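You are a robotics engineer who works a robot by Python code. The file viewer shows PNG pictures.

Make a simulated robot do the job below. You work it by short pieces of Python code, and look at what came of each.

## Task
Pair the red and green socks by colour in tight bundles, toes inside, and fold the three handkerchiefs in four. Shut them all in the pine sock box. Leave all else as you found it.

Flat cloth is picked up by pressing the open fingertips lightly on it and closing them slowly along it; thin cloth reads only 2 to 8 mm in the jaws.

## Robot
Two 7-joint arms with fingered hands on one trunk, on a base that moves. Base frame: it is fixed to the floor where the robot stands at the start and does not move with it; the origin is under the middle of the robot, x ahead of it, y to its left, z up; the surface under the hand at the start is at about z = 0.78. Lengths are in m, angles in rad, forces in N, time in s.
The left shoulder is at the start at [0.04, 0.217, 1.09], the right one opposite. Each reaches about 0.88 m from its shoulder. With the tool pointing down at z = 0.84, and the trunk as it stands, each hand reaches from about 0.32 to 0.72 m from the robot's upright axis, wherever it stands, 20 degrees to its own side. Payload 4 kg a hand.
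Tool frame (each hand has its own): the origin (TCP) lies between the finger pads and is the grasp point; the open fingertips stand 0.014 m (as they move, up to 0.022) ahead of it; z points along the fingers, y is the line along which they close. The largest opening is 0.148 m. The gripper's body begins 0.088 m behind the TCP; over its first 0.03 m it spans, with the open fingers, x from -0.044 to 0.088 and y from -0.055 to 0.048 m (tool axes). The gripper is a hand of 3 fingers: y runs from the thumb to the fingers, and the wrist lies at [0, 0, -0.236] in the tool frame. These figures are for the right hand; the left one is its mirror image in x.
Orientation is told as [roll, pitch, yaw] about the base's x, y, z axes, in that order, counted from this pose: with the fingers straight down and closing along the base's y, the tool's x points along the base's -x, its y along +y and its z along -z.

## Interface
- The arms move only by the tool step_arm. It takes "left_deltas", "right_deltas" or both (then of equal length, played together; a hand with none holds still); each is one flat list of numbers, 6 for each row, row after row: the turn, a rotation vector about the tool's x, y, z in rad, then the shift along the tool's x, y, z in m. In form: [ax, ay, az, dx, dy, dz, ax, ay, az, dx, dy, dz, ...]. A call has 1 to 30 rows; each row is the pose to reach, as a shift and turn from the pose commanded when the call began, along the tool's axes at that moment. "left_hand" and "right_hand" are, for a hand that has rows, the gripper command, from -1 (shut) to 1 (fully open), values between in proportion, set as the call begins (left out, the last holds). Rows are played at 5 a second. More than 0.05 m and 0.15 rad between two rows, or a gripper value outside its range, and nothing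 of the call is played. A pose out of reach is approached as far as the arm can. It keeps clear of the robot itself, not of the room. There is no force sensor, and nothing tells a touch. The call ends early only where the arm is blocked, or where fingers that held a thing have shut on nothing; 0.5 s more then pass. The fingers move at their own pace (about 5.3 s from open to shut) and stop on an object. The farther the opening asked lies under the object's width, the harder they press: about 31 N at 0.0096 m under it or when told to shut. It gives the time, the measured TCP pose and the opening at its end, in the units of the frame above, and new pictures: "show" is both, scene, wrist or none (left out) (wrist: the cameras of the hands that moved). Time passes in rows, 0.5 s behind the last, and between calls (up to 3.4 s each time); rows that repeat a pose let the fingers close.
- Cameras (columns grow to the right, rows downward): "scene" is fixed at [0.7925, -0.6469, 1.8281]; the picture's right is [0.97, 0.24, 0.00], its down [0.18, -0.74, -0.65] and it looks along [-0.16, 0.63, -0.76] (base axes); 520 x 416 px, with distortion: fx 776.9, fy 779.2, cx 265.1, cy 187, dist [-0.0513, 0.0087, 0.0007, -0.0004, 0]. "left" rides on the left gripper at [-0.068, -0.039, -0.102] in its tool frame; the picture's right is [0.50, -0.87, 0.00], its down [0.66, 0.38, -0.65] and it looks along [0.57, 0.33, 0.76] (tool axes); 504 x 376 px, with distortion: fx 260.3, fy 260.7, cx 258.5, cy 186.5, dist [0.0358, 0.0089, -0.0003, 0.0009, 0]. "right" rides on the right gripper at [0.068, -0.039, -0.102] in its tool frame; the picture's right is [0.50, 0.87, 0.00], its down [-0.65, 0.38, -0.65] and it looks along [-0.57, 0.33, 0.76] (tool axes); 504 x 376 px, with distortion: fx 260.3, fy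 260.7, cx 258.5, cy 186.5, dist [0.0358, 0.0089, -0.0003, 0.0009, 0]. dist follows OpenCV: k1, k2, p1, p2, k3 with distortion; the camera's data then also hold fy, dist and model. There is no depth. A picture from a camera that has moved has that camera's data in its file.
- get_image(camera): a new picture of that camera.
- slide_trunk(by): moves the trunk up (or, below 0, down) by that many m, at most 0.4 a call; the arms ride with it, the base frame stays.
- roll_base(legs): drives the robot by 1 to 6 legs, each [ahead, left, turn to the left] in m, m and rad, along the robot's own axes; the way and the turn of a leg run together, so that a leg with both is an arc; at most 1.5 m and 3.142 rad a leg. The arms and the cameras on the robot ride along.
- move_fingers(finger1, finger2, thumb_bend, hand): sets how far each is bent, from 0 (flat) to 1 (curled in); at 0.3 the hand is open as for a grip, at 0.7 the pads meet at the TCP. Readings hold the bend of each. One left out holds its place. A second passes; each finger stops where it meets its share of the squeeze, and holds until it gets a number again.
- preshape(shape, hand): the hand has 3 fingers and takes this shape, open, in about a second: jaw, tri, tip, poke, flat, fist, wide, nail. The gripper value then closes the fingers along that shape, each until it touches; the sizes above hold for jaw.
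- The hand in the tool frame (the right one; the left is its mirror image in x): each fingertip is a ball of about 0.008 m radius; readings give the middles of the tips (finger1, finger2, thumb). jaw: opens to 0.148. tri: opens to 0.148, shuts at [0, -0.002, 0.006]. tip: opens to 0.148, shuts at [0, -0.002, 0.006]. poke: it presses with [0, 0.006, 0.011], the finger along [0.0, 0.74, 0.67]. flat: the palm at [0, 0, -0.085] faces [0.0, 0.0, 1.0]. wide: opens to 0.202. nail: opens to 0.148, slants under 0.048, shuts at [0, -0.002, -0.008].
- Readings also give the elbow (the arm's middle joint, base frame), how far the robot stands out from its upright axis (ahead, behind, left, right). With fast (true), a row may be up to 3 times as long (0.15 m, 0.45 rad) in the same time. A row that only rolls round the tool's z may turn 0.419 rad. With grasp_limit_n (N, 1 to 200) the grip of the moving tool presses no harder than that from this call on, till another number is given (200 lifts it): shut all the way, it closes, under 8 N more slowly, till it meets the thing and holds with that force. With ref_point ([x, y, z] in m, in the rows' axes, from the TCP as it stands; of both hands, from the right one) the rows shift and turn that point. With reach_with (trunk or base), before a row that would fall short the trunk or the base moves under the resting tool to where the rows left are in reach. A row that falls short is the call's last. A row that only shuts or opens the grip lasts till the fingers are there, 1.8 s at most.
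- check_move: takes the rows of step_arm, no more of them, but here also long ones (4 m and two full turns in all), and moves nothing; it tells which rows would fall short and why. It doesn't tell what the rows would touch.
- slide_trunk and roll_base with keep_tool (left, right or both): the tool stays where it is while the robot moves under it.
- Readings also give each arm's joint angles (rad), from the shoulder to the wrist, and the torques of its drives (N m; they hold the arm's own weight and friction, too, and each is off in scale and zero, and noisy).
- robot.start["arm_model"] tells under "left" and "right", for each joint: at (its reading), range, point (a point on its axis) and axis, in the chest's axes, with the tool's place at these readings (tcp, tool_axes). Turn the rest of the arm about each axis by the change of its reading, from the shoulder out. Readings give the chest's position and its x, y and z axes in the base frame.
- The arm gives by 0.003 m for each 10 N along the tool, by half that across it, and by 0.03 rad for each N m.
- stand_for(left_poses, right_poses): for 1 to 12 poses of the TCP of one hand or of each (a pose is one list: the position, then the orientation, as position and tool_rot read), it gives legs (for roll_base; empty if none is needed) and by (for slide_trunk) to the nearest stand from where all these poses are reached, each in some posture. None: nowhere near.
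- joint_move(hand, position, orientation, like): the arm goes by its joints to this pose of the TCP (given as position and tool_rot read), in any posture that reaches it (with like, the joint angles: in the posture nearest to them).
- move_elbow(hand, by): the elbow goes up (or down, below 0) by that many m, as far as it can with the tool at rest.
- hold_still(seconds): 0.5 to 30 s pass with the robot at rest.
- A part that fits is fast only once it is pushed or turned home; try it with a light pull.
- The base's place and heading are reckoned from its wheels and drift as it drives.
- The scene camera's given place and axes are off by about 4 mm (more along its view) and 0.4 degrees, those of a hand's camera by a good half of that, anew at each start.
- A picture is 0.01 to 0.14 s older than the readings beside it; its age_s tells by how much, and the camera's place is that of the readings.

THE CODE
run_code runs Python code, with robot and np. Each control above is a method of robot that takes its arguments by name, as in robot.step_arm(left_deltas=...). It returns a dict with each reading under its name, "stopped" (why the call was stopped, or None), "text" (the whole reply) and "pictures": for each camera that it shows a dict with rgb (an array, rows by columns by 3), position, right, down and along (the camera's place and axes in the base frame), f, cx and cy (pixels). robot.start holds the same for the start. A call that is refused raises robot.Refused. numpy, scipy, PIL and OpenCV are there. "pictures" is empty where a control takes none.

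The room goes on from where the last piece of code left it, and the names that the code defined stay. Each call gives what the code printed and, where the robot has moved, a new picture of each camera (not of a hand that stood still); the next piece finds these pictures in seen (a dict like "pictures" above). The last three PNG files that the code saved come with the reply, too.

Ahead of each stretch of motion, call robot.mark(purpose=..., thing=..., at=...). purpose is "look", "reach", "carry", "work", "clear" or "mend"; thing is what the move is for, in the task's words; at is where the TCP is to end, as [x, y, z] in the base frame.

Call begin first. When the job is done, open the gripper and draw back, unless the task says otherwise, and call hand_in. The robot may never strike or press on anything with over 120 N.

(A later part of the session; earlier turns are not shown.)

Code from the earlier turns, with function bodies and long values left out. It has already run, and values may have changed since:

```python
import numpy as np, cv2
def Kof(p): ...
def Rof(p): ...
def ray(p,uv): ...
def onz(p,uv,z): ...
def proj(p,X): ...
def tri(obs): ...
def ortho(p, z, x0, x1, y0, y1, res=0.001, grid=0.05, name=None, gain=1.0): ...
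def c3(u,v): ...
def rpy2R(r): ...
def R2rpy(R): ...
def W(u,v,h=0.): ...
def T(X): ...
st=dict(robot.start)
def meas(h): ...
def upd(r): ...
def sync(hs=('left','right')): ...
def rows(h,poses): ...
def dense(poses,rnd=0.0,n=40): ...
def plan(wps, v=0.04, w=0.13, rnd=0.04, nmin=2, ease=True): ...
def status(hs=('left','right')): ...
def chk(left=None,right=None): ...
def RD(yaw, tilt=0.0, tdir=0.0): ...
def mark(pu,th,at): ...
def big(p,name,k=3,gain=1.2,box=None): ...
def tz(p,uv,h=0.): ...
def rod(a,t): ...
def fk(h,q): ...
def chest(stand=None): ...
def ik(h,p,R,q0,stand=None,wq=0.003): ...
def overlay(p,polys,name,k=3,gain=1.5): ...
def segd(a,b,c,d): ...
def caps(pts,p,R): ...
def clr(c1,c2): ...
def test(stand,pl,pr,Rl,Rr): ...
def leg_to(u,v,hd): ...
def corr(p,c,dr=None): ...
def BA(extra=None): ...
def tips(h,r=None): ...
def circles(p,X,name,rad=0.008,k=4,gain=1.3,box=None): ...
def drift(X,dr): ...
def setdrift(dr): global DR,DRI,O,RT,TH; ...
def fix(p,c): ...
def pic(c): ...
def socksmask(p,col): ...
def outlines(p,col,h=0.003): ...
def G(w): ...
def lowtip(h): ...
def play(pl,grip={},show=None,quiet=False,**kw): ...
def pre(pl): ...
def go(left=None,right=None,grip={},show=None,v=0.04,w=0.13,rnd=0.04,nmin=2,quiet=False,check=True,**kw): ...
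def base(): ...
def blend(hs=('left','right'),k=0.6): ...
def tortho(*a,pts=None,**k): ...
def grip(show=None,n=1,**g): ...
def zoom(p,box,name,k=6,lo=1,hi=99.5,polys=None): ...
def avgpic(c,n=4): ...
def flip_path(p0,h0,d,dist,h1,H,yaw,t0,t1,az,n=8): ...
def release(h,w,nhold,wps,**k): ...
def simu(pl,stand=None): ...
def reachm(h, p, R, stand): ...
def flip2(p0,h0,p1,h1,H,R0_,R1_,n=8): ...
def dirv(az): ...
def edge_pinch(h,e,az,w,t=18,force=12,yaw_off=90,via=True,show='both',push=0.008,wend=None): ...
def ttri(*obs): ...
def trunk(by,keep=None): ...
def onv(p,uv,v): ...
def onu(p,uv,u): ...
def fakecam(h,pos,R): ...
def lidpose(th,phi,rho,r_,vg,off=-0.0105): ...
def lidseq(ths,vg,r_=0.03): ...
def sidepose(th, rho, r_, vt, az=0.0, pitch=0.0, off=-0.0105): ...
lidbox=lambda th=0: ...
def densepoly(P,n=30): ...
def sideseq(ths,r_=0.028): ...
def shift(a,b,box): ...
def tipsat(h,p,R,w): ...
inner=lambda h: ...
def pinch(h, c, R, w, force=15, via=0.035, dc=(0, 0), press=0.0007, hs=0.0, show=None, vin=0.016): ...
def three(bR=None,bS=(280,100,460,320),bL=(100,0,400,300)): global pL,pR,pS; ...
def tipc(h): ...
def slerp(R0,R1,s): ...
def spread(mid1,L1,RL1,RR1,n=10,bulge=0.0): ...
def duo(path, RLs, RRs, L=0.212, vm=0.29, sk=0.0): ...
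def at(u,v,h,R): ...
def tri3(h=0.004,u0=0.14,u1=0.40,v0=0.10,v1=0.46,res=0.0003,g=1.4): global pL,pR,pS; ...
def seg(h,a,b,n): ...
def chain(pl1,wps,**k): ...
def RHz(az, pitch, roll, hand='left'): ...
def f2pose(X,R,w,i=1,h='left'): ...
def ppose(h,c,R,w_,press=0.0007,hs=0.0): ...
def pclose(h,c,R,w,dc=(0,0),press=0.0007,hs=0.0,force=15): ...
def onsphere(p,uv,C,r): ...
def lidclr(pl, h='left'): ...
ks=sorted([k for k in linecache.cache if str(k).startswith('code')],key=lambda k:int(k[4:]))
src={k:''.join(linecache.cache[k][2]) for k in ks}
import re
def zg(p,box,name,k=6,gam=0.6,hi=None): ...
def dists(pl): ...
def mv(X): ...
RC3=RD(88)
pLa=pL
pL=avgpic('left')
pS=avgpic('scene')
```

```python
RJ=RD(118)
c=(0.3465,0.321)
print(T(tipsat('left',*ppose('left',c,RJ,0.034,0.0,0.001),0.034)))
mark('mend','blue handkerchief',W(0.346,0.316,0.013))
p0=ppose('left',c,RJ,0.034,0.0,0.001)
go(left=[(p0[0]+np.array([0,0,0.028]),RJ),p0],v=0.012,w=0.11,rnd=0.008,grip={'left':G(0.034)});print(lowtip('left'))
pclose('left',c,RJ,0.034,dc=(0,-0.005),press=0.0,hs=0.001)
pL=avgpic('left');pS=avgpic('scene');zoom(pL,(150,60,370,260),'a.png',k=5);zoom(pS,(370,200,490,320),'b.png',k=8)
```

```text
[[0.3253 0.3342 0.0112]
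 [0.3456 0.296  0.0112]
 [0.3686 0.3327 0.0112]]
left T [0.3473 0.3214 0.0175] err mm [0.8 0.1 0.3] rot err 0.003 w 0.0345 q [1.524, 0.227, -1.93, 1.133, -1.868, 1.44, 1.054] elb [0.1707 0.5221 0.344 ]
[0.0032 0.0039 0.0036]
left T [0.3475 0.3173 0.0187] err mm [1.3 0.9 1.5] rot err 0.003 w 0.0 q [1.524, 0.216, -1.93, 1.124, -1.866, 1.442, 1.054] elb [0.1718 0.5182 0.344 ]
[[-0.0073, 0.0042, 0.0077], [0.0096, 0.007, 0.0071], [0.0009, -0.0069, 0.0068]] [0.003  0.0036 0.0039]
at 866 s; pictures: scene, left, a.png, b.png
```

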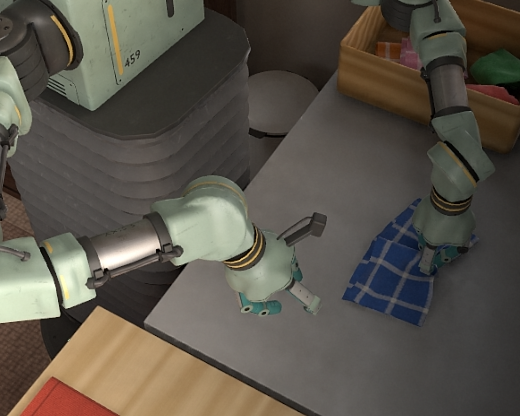

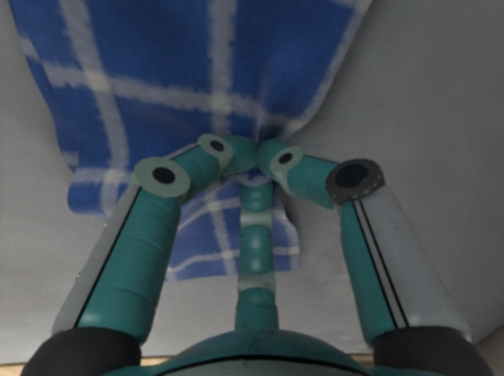

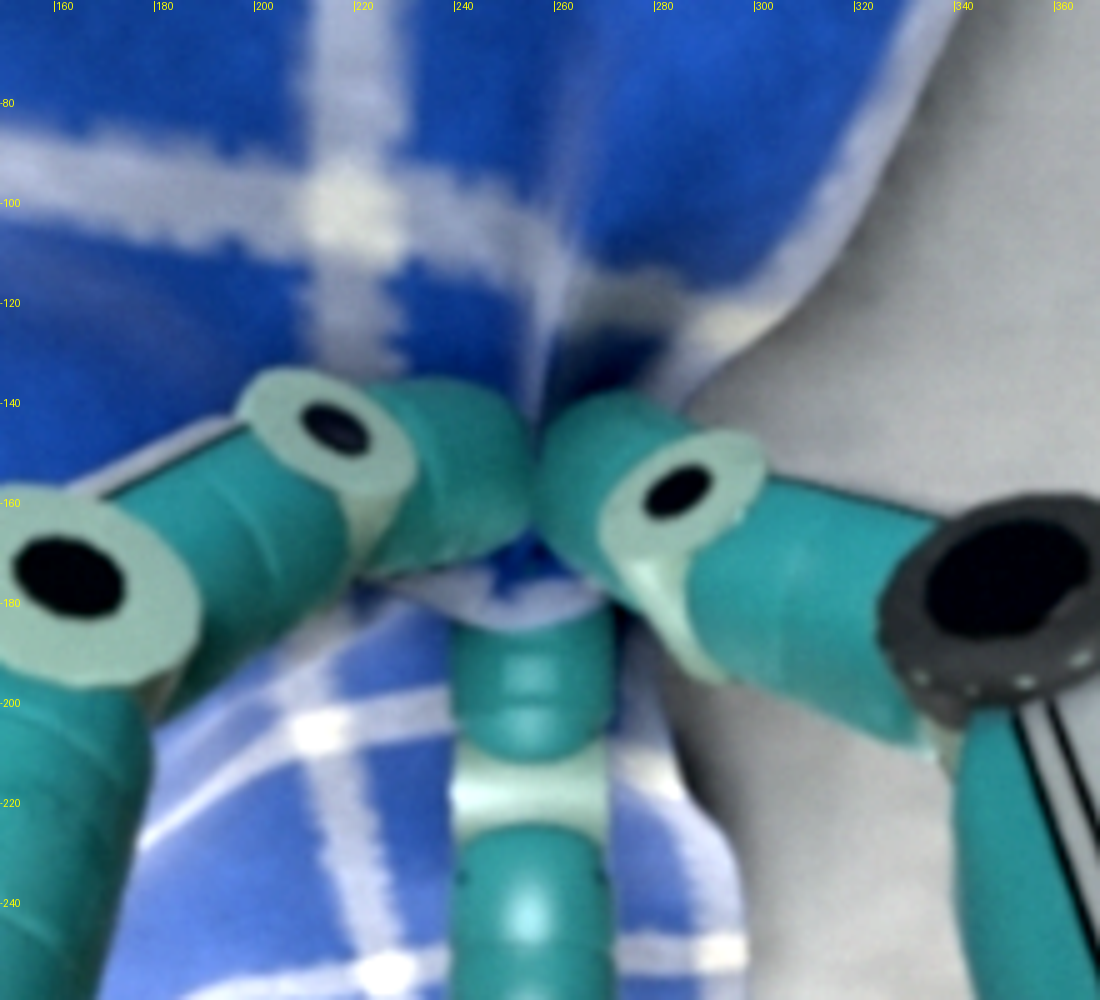

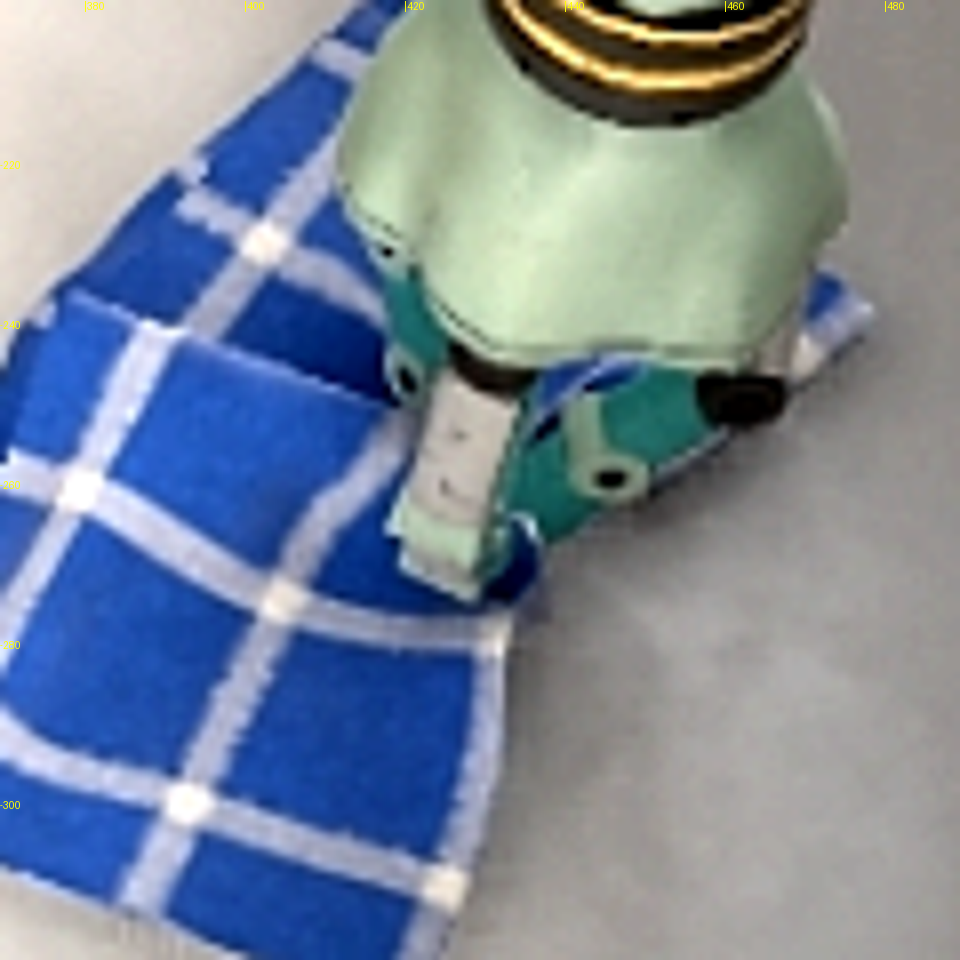

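```python
wl=[at(0.347,0.316,0.04,RJ),at(0.355,0.316,0.085,RD(118,5,0)),at(0.365,0.316,0.14,RD(118,11,0)),at(0.35,0.32,0.225,RD(118,17,0))]
mark('work','blue handkerchief',wl[-1][0])
go(left=wl,v=0.016,rnd=0.02);print(st['left_fingertips'])
pL=avgpic('left');pS=avgpic('scene');pR=avgpic('right');zoom(pL,(80,0,420,280),'a.png',k=3);zoom(pS,(370,100,520,300),'b.png',k=6);zoom(pR,(0,0,300,200),'c.png',k=3)
```

```text
left T [0.3485 0.3206 0.2313] err mm [0.4 0.5 0.6] rot err 0.005 w 0.0 q [1.943, 0.344, -1.899, 1.539, -1.95, 1.543, 1.288] elb [0.1458 0.5659 0.492 ]
[[-0.0082, 0.0055, 0.0074], [0.0096, 0.007, 0.0071], [0.0009, -0.0069, 0.0068]]
at 869 s; pictures: scene, left, a.png, b.png, c.png
```

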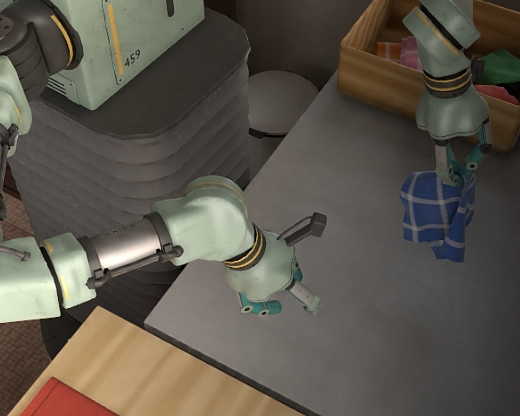

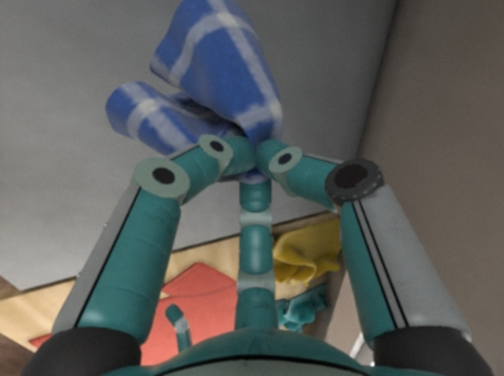

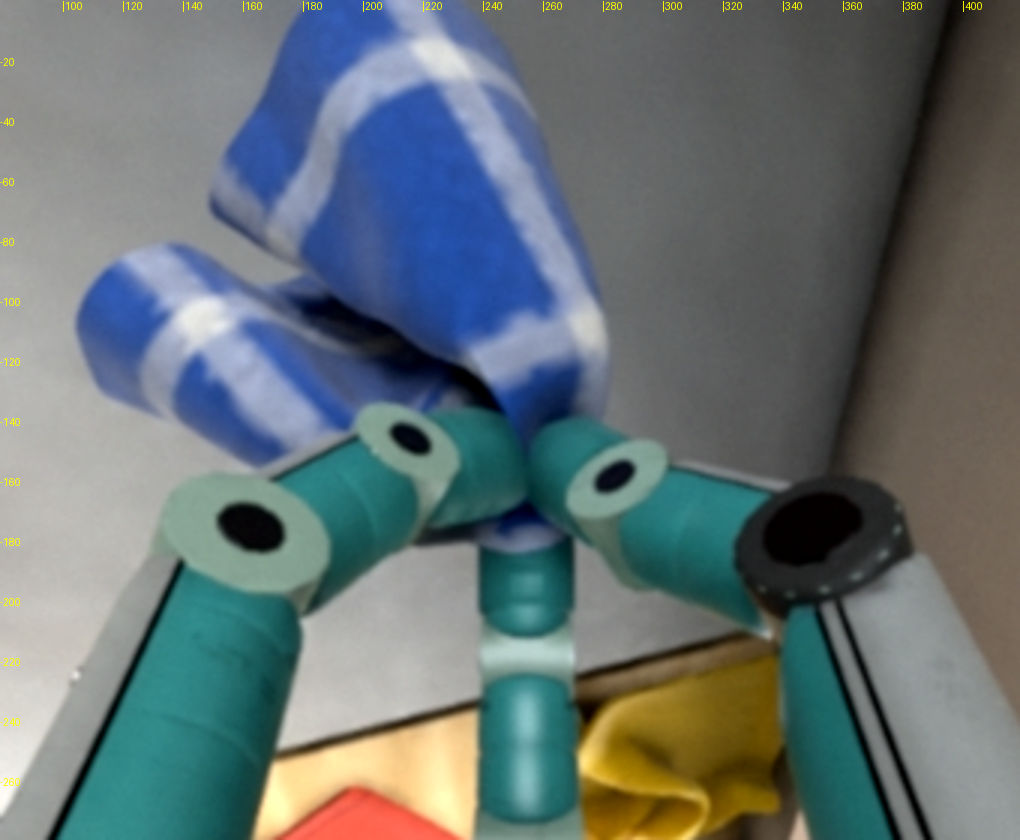

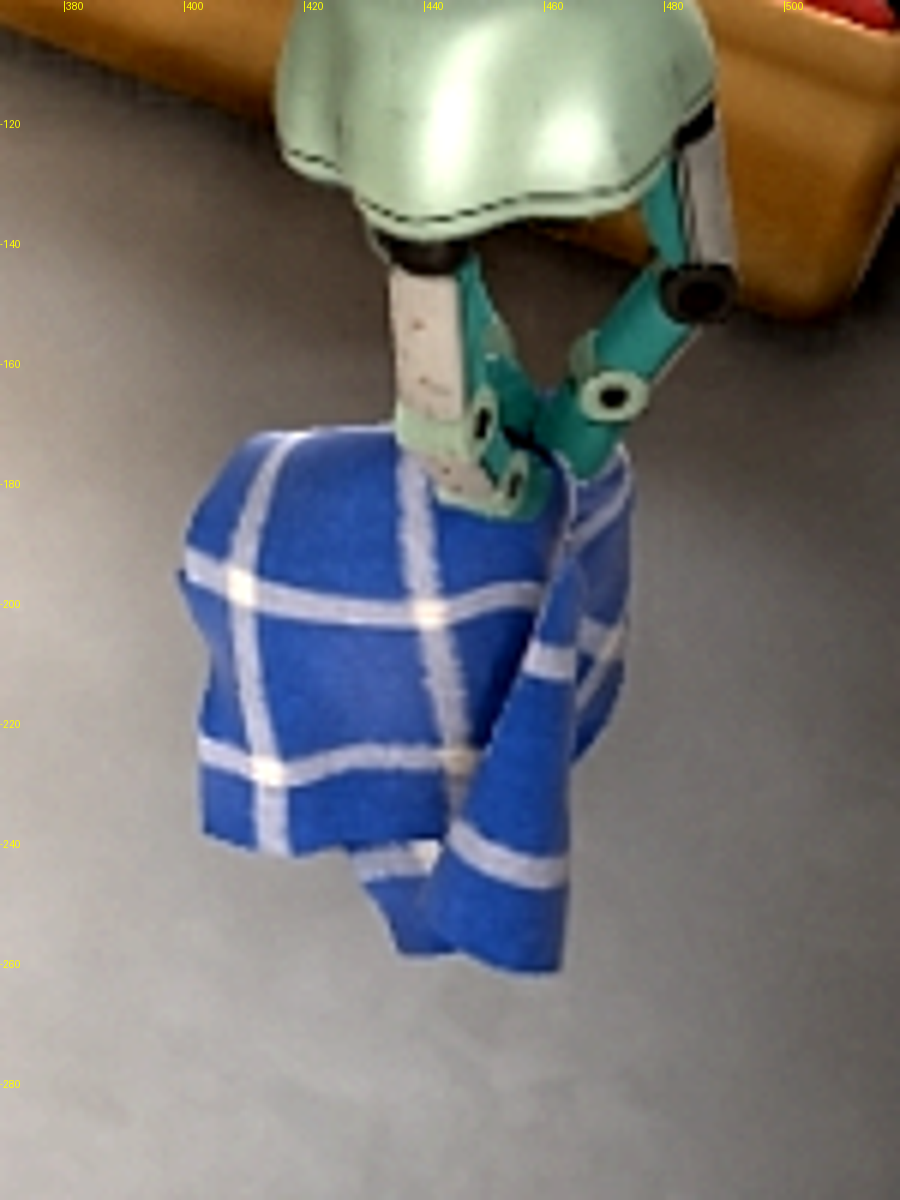

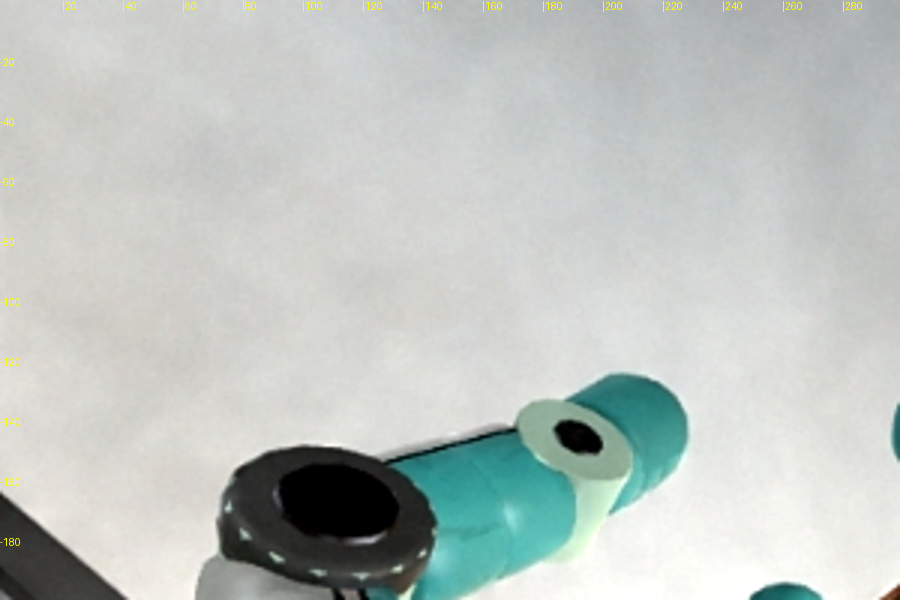

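```python
wl=[at(0.30,0.35,0.24,RD(118,28,0)),at(0.25,0.38,0.25,RD(118,40,0))]
pl=plan({'left':wl},v=0.018,w=0.06,rnd=0.02);ok=pre(pl);print(ok,len(pl['left']));simu(pl);lidclr(pl)
if ok:
    mark('carry','blue handkerchief',wl[-1][0]);play(pl)
    pL=avgpic('left');pS=avgpic('scene');zoom(pL,(60,0,400,280),'a.png',k=3);zoom(pS,(330,60,480,260),'b.png',k=6)
```

```text
True 9
[(0, 0, 212), (0, 0, 213), (0, 0, 216), (0, 0, 220), (0, 0, 224), (0, 0, 230), (0, 0, 236), (0, 0, 242), (0, 0, 244)]
{'left': array([ 2.106 ,  0.5655, -1.969 ,  2.3412, -2.4995,  1.6526,  1.9105]), 'right': array([ 1.6732,  0.945 , -1.7407,  2.0673, -1.9723,  1.1985, -1.1874])}
[(228, 259, 0), (233, 260, 0), (241, 262, 0), (250, 263, 0), (253, 264, 0), (257, 265, 0), (262, 263, 0), (266, 258, 0), (268, 256, 0)]
[ 2.11  0.57 -1.97  2.34 -2.5   1.65  1.91]
left T [0.2465 0.3805 0.2553] err mm [0.5 0.4 0.7] rot err 0.005 w 0.0 q [2.122, 0.557, -1.993, 2.353, -2.492, 1.634, 1.937] elb [0.102  0.6429 0.531 ]
at 873 s; pictures: scene, left, a.png, b.png
```

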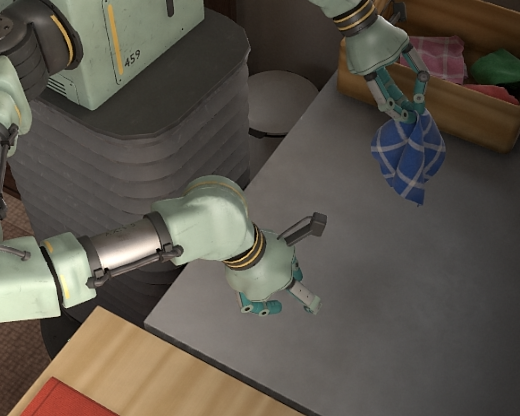

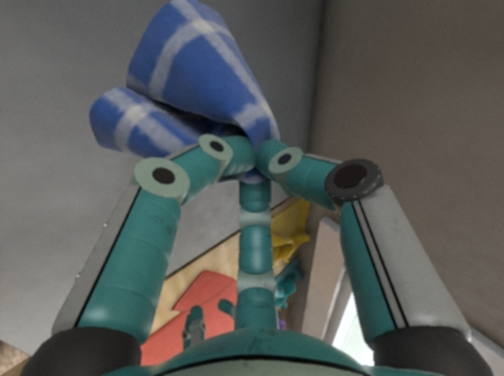

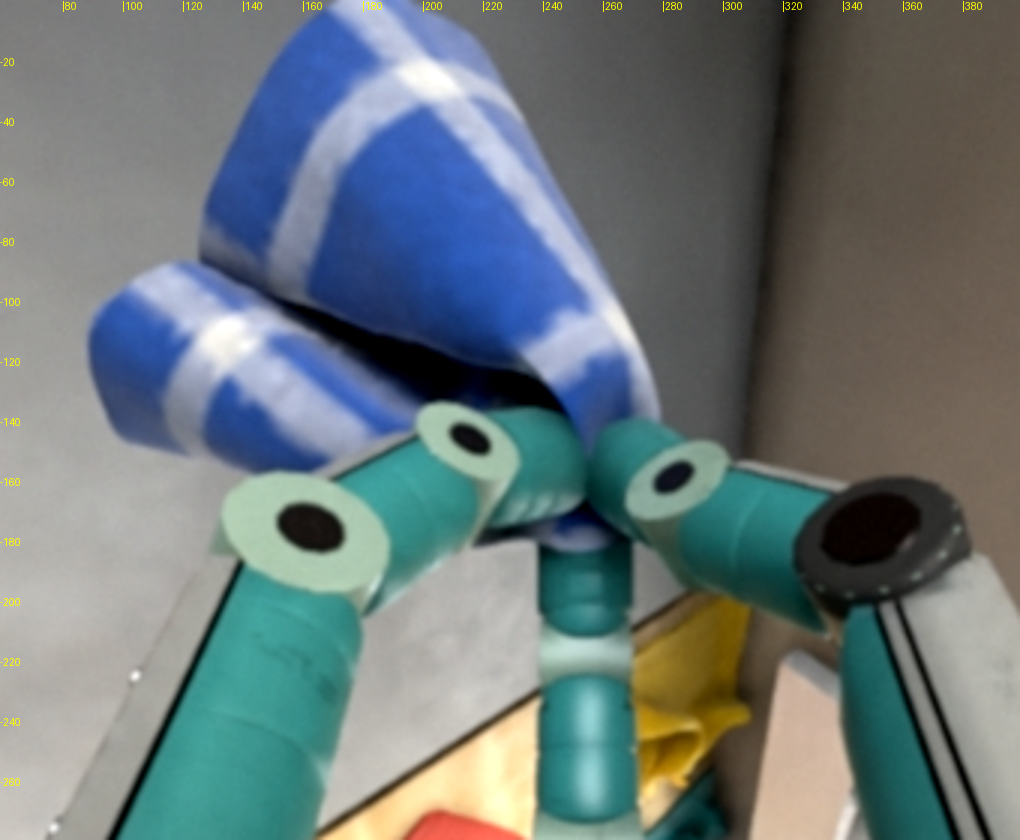

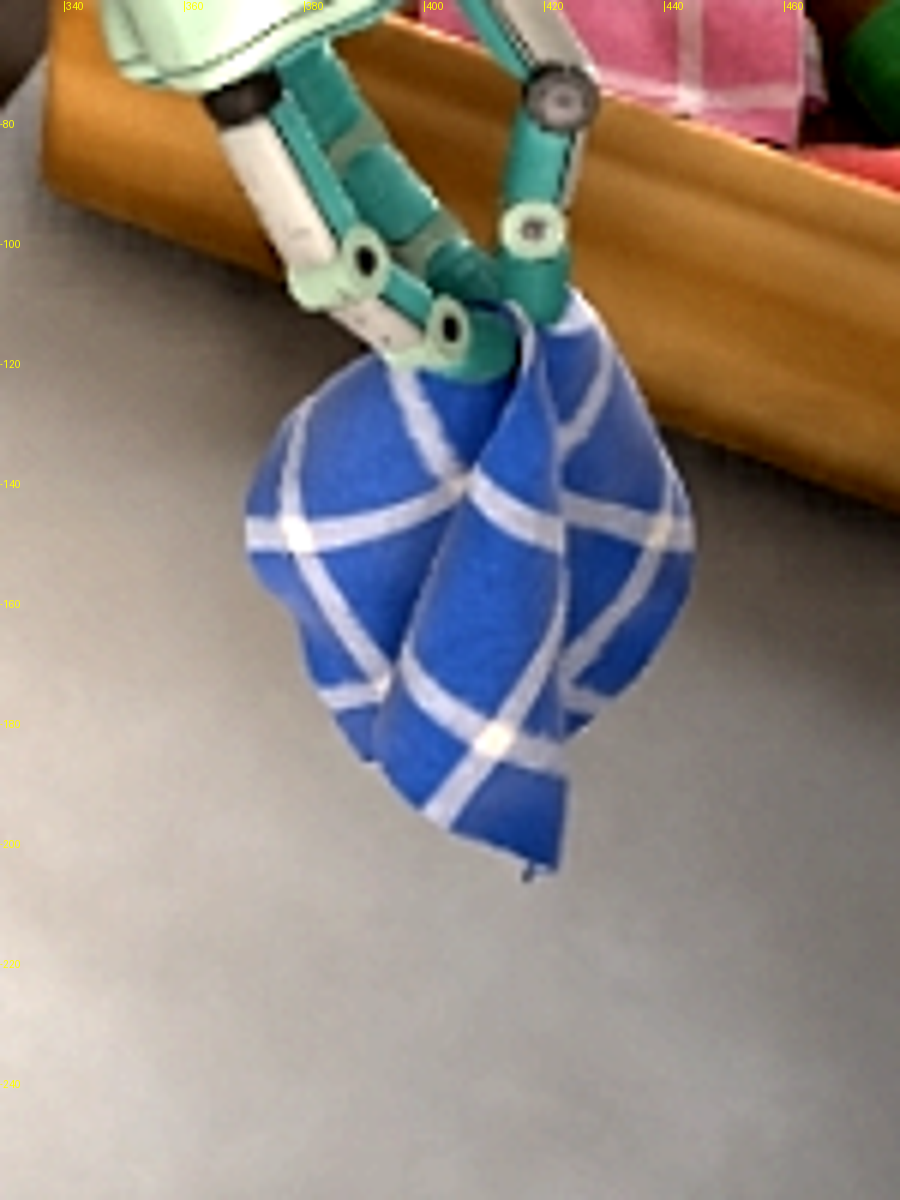

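```python
RRv=RHz(80,22,0,'right')
pl=plan({'right':[at(0.21,0.11,0.15,RD(140,42,68)),at(0.205,0.17,0.135,RRv)]},v=0.025,w=0.14,rnd=0.03);ok=pre(pl);print(ok,len(pl['right']));simu(pl)
if ok:
    mark('look','blue handkerchief',W(0.205,0.17,0.135));play(pl)
    pL=avgpic('left');pS=avgpic('scene');pR=avgpic('right');zg(pR,(110,90,330,300),'a.png',5,0.7,170);zoom(pS,(350,80,460,220),'b.png',k=8)
```

```text
True 19
[(0, 0, 244), (0, 0, 243), (0, 0, 242), (0, 0, 241), (0, 0, 240), (0, 0, 239), (0, 0, 238), (0, 0, 236), (0, 0, 234), (0, 0, 233), (0, 0, 232), (0, 0, 231), (0, 0, 230), (0, 0, 229), (0, 0, 228), (0, 0, 227), (0, 0, 226), (0, 0, 225), (0, 0, 224)]
{'left': array([ 2.1241,  0.5585, -1.99  ,  2.3378, -2.4852,  1.6273,  1.9263]), 'right': array([ 1.0627,  0.95  , -1.3417,  1.866 , -1.0548,  0.7328,  0.1992])}
right T [0.204  0.1642 0.1376] err mm [-0.2 -0.3  0.4] rot err 0.006 w 0.0398 q [1.049, 0.956, -1.337, 1.876, -1.063, 0.731, 0.192] elb [-0.0459 -0.2321  0.261 ]
at 877 s; pictures: scene, right, a.png, b.png
```

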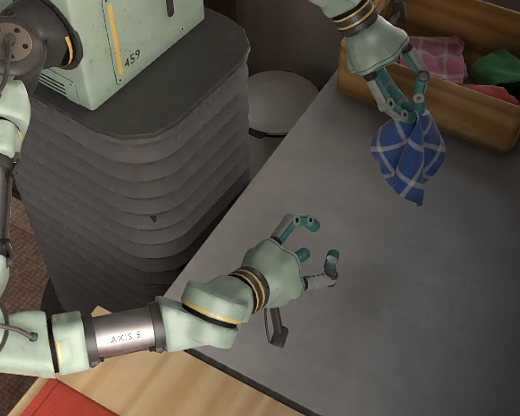

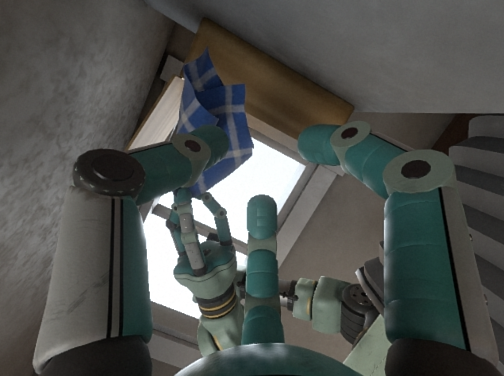

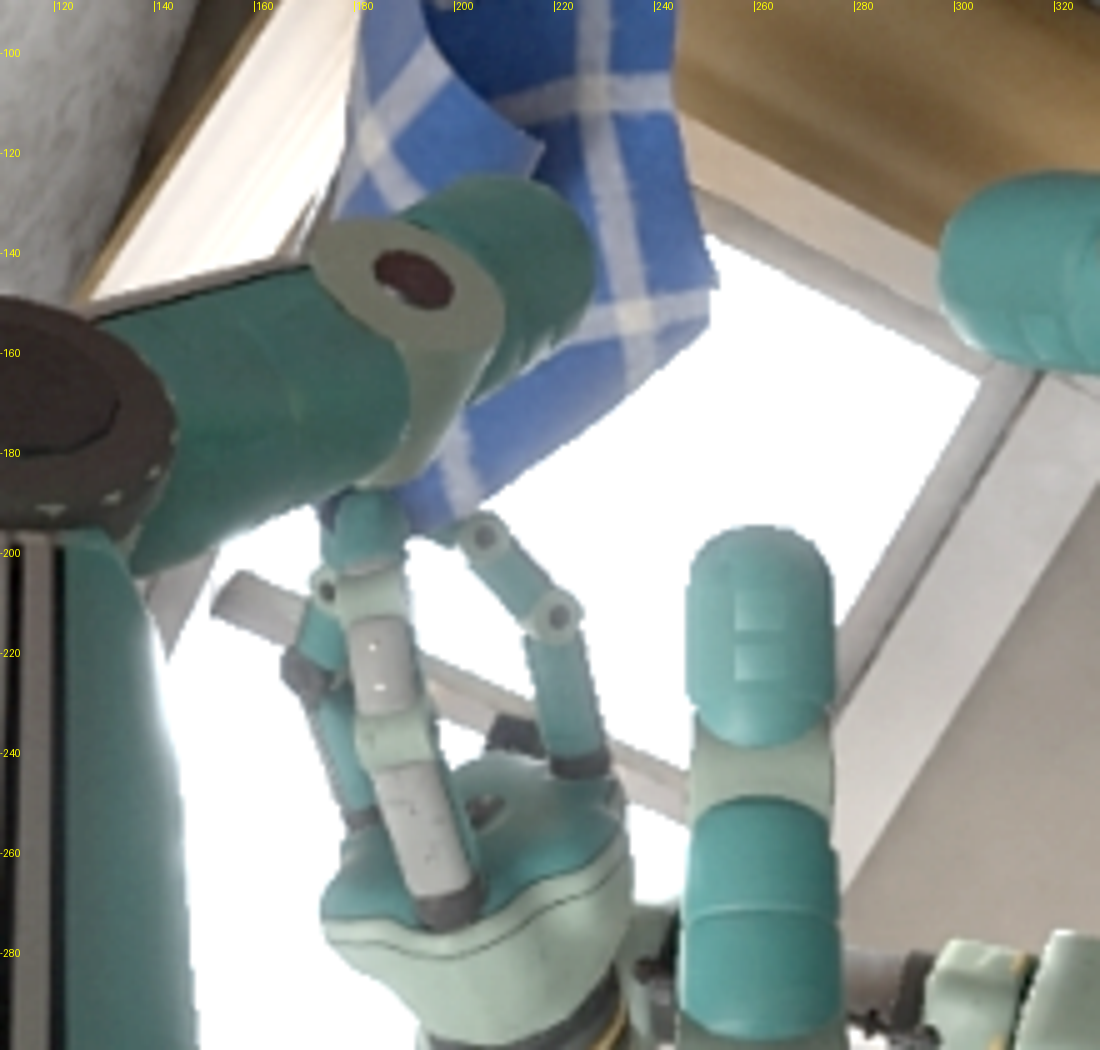

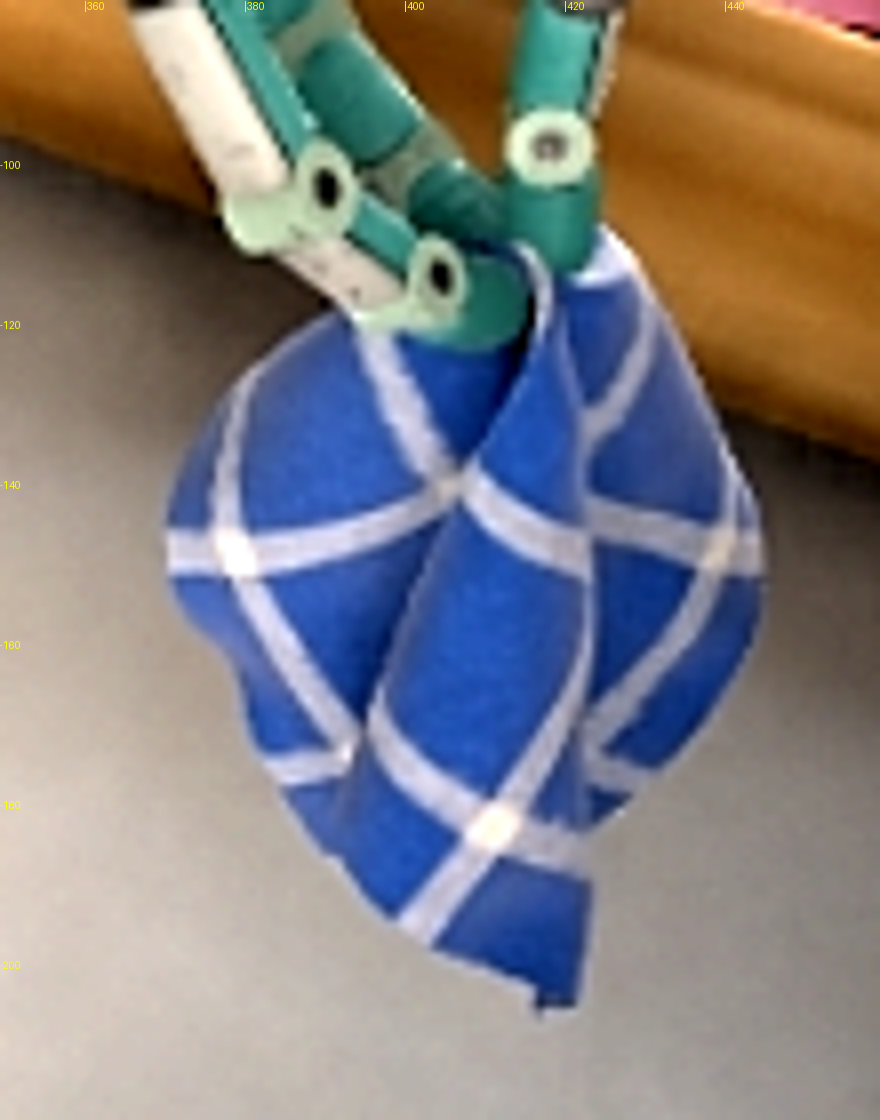

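```python
zg(pR,(160,35,270,200),'a.png',8,0.7,150)
for n,a,b in [('tip',(421,205),(206,48)),('cross',(411,182),(183,118)),('cross b',(411,182),(195,75)),('x outer',(378.5,148),(236,154)),('x2',(393,173),(228,108)),('end',(401,196),(196,100)),('end b',(401,196),(187,88)),('crn',(392,187),(245,85))]:
    print(n,end=' ');ttri((pS,a),(pR,b))
print(T(pR['position']))
```

```text
tip [0.2955 0.3669 0.076 ] [array([-0.8, -0.8]), array([-1.2, -1.5])]
cross [0.281  0.3356 0.1535] [array([0.2, 0.1]), array([0.2, 0.2])]
cross b [0.2828 0.3663 0.1119] [array([5. , 5.1]), array([7.2, 8.3])]
x outer [0.2121 0.364  0.167 ] [array([0.1, 0. ]), array([0.1, 0.1])]
x2 [0.2433 0.3655 0.1228] [array([0.8, 0.6]), array([1., 1.])]
end [0.2735 0.3225 0.1294] [array([0.2, 0.2]), array([0.3, 0.3])]
end b [0.2794 0.3223 0.1256] [array([3.4, 3.3]), array([5.4, 5.9])]
crn [0.2411 0.3675 0.0893] [array([-1.4, -1. ]), array([-1.8, -1.8])]
[0.2236 0.0398 0.1126]
at 877 s; pictures: a.png
```

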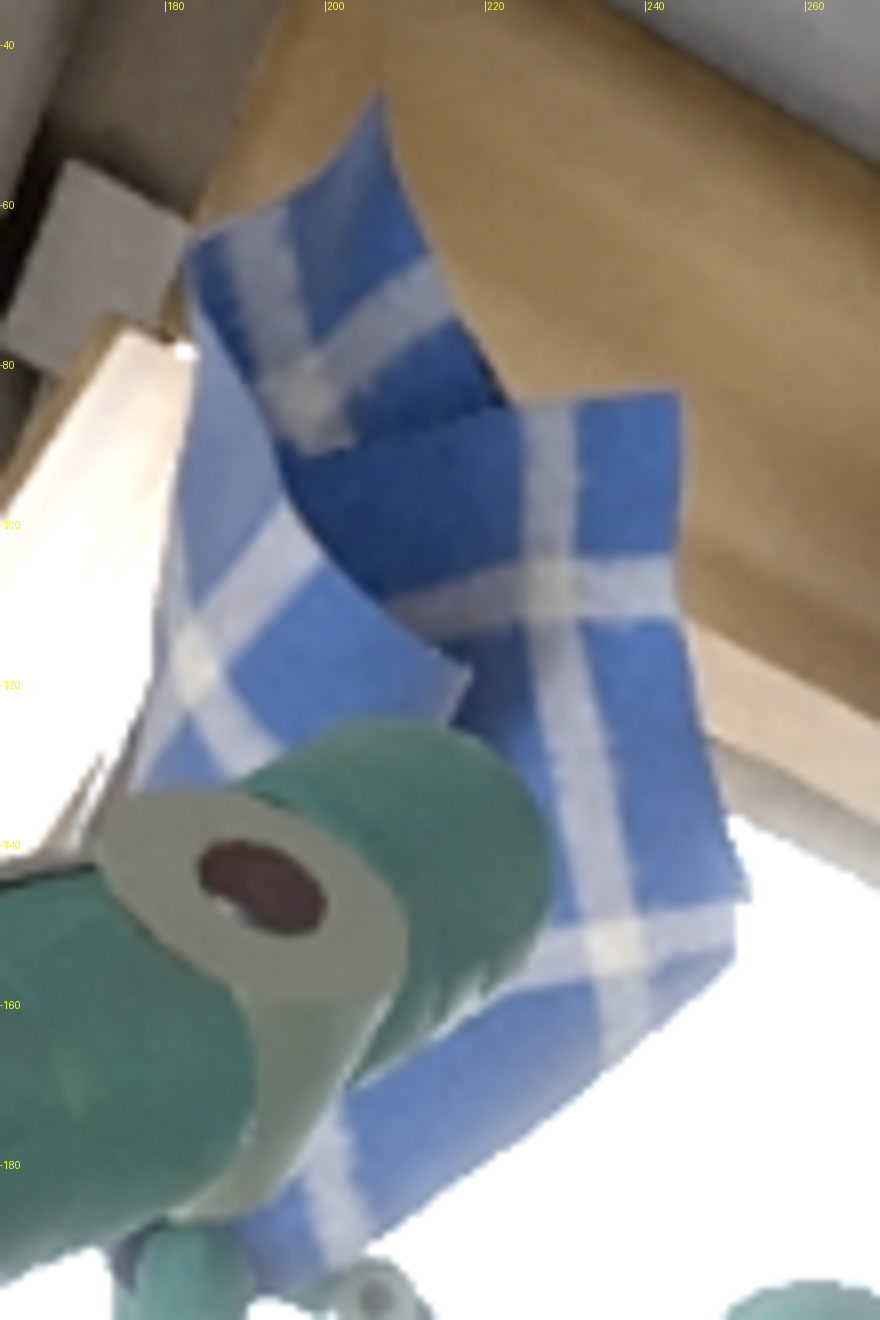

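```python
for k in ks:
    n=int(k[4:])
    if 201<=n<=227 and 'mark(' in src[k]: print('#',k);print('\n'.join(l for l in src[k].split('\n') if not re.search(r'zoom|tortho|avgpic|^$',l))[:620])
```

```text
# code201
rel=Rot.from_euler('z',np.radians(35)).apply(X-A_);Xn=A_+rel;print(Xn)
RRk=RHz(70,14,0,'right')
dz=T(W(0,0,0)+RRk[:,2]);print(dz)
pr=at(*(Xn-0.055*dz+np.array([0,0,0.004])),RRk)
mark('mend','pink handkerchief',pr[0])
go(left=at(*A_,RD(-40,8,-35)),right=pr,v=0.02,w=0.1,grip={'right':G(0.034)})
# code203
RRk2=RHz(84,14,0,'right')
pg=at(0.2025,0.365,0.247,RRk2)
mark('mend','pink handkerchief',pg[0])
go(right=[at(0.200,0.325,0.252,RRk2),pg],v=0.014,w=0.08,rnd=0.015,grip={'right':G(0.031)})
# code205
wr_=[at(0.208,0.325,0.275,RHz(84,22,0,'right')),at(0.222,0.29,0.33,RHz(84,34,0,'right'))]
pl=plan({'right':wr_},v=0.022,w=0.1,rnd=0.03);print(pre(pl));simu(pl)
mark('mend','pink handkerchief',wr_[-1][0]);play(pl)
RLa2=RHz(-70,22,0)
wl=[at(0.235,0.405,0.37,cmd['left'][1]),at(0.235,0.44,0.385,RD(-35,15,-60)),at(0.22,0.46,0.34,RD(-10,35,-70))]
wr_=[at(0.222,0.288,0.333,RHz(84,36,0,'right')),at(0.23,0.25,0.37,RHz(84,52,0,'right')),at(0.245,0.215,0.40,RHz(80,68,0,'right'))]
pl1={'left':[cmd['left']]*3,'right':[cmd['right']]*3}
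pl=chain(pl1,{'left':wl,'right':wr_},v=0.022,w=0.1,rnd=0.03);ok=pre(pl);print(ok);simu(pl)
i
# code207
RLa2=RHz(-60,24,58)
wl=[at(0.21,0.43,0.29,slerp(cmd['left'][1],RLa2,0.5)),at(0.215,0.35,0.245,RLa2)]
pl=plan({'left':wl,'right':wr_},v=0.025,w=0.145,rnd=0.01)
mark('mend','pink handkerchief',wl[-1][0]);play(pl)
# code209
RLa3=RHz(-54,24,58)
dz=T(W(0,0,0)+RLa3[:,2]);tg=np.array([0.222,0.230,0.241])
wl=[at(*(tg+np.array([-0.036,0.04,0.008])),RLa3),at(*tg,RLa3)]
pl=plan({'left':wl},v=0.018,w=0.1,rnd=0.02);ok=pre(pl);print(ok);simu(pl)
if ok:
    mark('mend','pink handkerchief',wl[-1][0]);play(pl,grip={'left':G(0.046)})
# code210
RLa3=RHz(-60,24,58)
pl=plan({'left':[at(0.238,0.318,0.255,RLa3)],'right':[at(0.315,0.22,0.45,RD(245,18,20))]},v=0.012,w=0.08);ok=pre(pl);print(ok)
if ok:
    mark('mend','pink handkerchief',pl['left'][-1][0]);play(pl,grip={'left':G(0.046)})
    print(proj(pL,W(0.257,0.287,0.232)),proj(pS,W(0.257,0.287,0.232)))
# code211
RLa3=RHz(-54,24,58)
tg=np.array([0.2695,0.2655,0.244])
mark('mend','pink handkerchief',W(*tg))
go(left=[at(*tg,RLa3)],v=0.014,w=0.08)
# code213
mark('mend','pink handkerchief',wl[-1][0]);play(pl)
# code215
Lp=0.217;vm=0.32
path=[(0.335,0.16),(0.33,0.113),(0.29,0.094),(0.24,0.058),(0.19,0.019)]
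RLs=[RD(30,20,-20),RD(30,21,-20),RD(30,22,-20),RD(30,24,-20),RD(30,25,-20)];RRs=[RD(90,20,20),RD(90,21,20),RD(90,22,20),RD(90,24,20),RD(90,25,20)]
wl,wr_=duo(path,RLs,RRs,L=Lp,vm=vm)
pl=plan({'left':wl,'right':wr_},v=0.018,w=0.1,rnd=0.02);ok=pre(pl);print(ok)
if ok:
    mark('work','pink handkerchief',wl[-1][0]);play(pl)
    tri3(0.008,0.10,0.36,0.14,0.49)
# code216
L0=T(tipc('left'));R0=T(tipc('right'))
pl1={'left':[at(*(L0+np.array([-0.001*i,0.0015*i,0.0013*i])),RD(30,25-1.2*i,-20)) for i in range(1,7)],
     'right':[at(*(R0+np.array([-0.001*i,-0.0015*i,0.0013*i])),RD(90,25-1.0*i,20)) for i in range(1,7)]}
wl=[at(0.165,0.45,0.045,RD(30,12,-20)),at(0.16,0.42,0.085,RD(30,5,-20)),at(0.165,0.345,0.085,RC2)]
wr_=[at(0.167,0.185,0.045,RD(90,15,25)),at(0.18,0.13,0.09,RD(100,18,45)),at(0.21,0.07,0.14,RD(110,25,60))]
pl=chain(pl1,{'left':wl,'right':wr_},v=0.022,w=0.1,rnd=0.025)
ok=pre(pl);print(ok,len(pl['left']))
if ok:
    mark('clear','pink handkerchief',wl[-1][0]);play(pl,grip
# code217
uc=0.160;vmid=0.3208;RC3=RD(32)
mark('reach','pink handkerchief',W(uc,vmid,0.015))
r=pinch('left',(uc-0.0055,vmid),RC3,0.0475,via=0.03,dc=(0.012,0.0004),press=0.002)
# code218
status()
u0=uc+0.0065
mark('work','pink handkerchief',W(u0,vmid,0.045))
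go(left=[at(u0,vmid,0.045,RC3)],v=0.012)
print(st['left_fingertips'])
# code219
pl={'left':[at(u0+0.0004*i,vmid,0.045-0.002*i,RC3) for i in range(1,7)]}
mark('mend','pink handkerchief',pl['left'][-1][0])
play(pl,grip={'left':G(0.036)})
# code221
wl=[at(0.176,vg,0.04,RD(32,8,182)),at(0.18,vg,0.085,RD(32,22,182)),at(0.185,vg,0.14,RD(32,33,182)),at(0.185,vg+0.015,0.225,RD(32,38,182))]
pl=plan({'left':wl},v=0.016,w=0.08,rnd=0.02);ok=pre(pl);print(ok)
if ok:
    mark('work','pink handkerchief',wl[-1][0]);play(pl)
# code222
wl=[at(0.165,0.47,0.235,RD(28,16,180))]
mark('carry','pink handkerchief',wl[-1][0])
go(left=wl,v=0.02,w=0.08)
# code224
wl=[at(0.163,0.485,0.237,RD(70,11,220)),at(0.16,0.50,0.238,RD(115,6,265)),at(0.156,0.52,0.238,RD(155,2,305))]
mark('carry','pink handkerchief',wl[-1][0])
go(left=wl,v=0.02,w=0.14,rnd=0.005)
# code225
RBt=RD(166,9,115)
wl=[at(0.15,0.61,0.222,RD(168,2,100)),at(0.15,0.70,0.165,RD(168,4,110)),at(0.154,0.765,0.075,RD(167,7,115)),at(0.158,0.80,0.039,RBt)]
pl=plan({'left':wl},v=0.02,w=0.1,rnd=0.04);ok=pre(pl);print(ok)
cam=cmd['left'][0];print(T(wl[-1][0]+RBt@np.array([-0.068,-0.039,-0.102])))
if ok:
    mark('carry','pink handkerchief',wl[-1][0]);play(pl)
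# code226
RBu=RD(200,9,100)
mark('work','pink handkerchief',W(0.185,0.815,0.04))
go(left=[at(0.185,0.815,0.04,RBu)],v=0.008,w=0.08)
at 877 s; pictures: none, as the robot has not moved
```

```python
RLt=RD(196,6,78)
wl=[at(0.25,0.39,0.29,RD(155,22,37)),at(0.25,0.40,0.345,RLt)]
Rm=RHz(80,4,0,'right')
wr_=[at(0.22,0.185,0.165,RHz(80,13,0,'right')),at(0.245,0.205,0.20,Rm)]
pl=plan({'left':wl,'right':wr_},v=0.02,w=0.11,rnd=0.02);ok=pre(pl);print(ok,len(pl['left']));simu(pl);lidclr(pl)
if ok:
    mark('mend','blue handkerchief',wr_[-1][0]);play(pl)
    pL=avgpic('left');pS=avgpic('scene');pR=avgpic('right');zg(pR,(130,30,370,270),'a.png',4,0.7,170);zoom(pS,(330,40,470,210),'b.png',k=7);zoom(pL,(60,0,400,280),'c.png',k=3)
```

```text
True 16
[(0, 0, 224), (0, 0, 223), (0, 0, 223), (0, 0, 223), (0, 0, 223), (0, 0, 224), (0, 0, 225), (0, 0, 227), (0, 0, 230), (0, 0, 234), (0, 0, 238), (0, 0, 241), (0, 0, 246), (0, 0, 250), (0, 0, 253), (0, 0, 255)]
{'left': array([ 2.1633,  0.4765, -1.8085,  1.5645, -1.8401,  2.1145,  2.24  ]), 'right': array([ 0.9208,  0.7971, -1.0908,  1.7221, -0.8137,  0.7941, -0.0424])}
[(268, 259, 0), (269, 264, 0), (269, 271, 0), (268, 273, 0), (267, 274, 0), (266, 275, 0), (264, 275, 0), (261, 276, 0), (258, 276, 0), (255, 276, 0), (251, 276, 0), (247, 276, 0), (243, 276, 0), (239, 276, 0), (236, 276, 0), (235, 276, 0)]
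[ 2.16  0.48 -1.81  1.56 -1.84  2.11  2.24]
left T [0.2505 0.3998 0.3518] err mm [0.7 0.2 0.8] rot err 0.004 w 0.0 q [2.155, 0.483, -1.791, 1.588, -1.854, 2.124, 2.258] elb [0.1021 0.6169 0.552 ]
right T [0.2437 0.1995 0.2008] err mm [-0.1  0.5  0.4] rot err 0.004 w 0.0398 q [0.909, 0.805, -1.087, 1.737, -0.813, 0.789, -0.051] elb [-0.026  -0.1963  0.215 ]
at 881 s; pictures: scene, right, left, a.png, b.png, c.png
```

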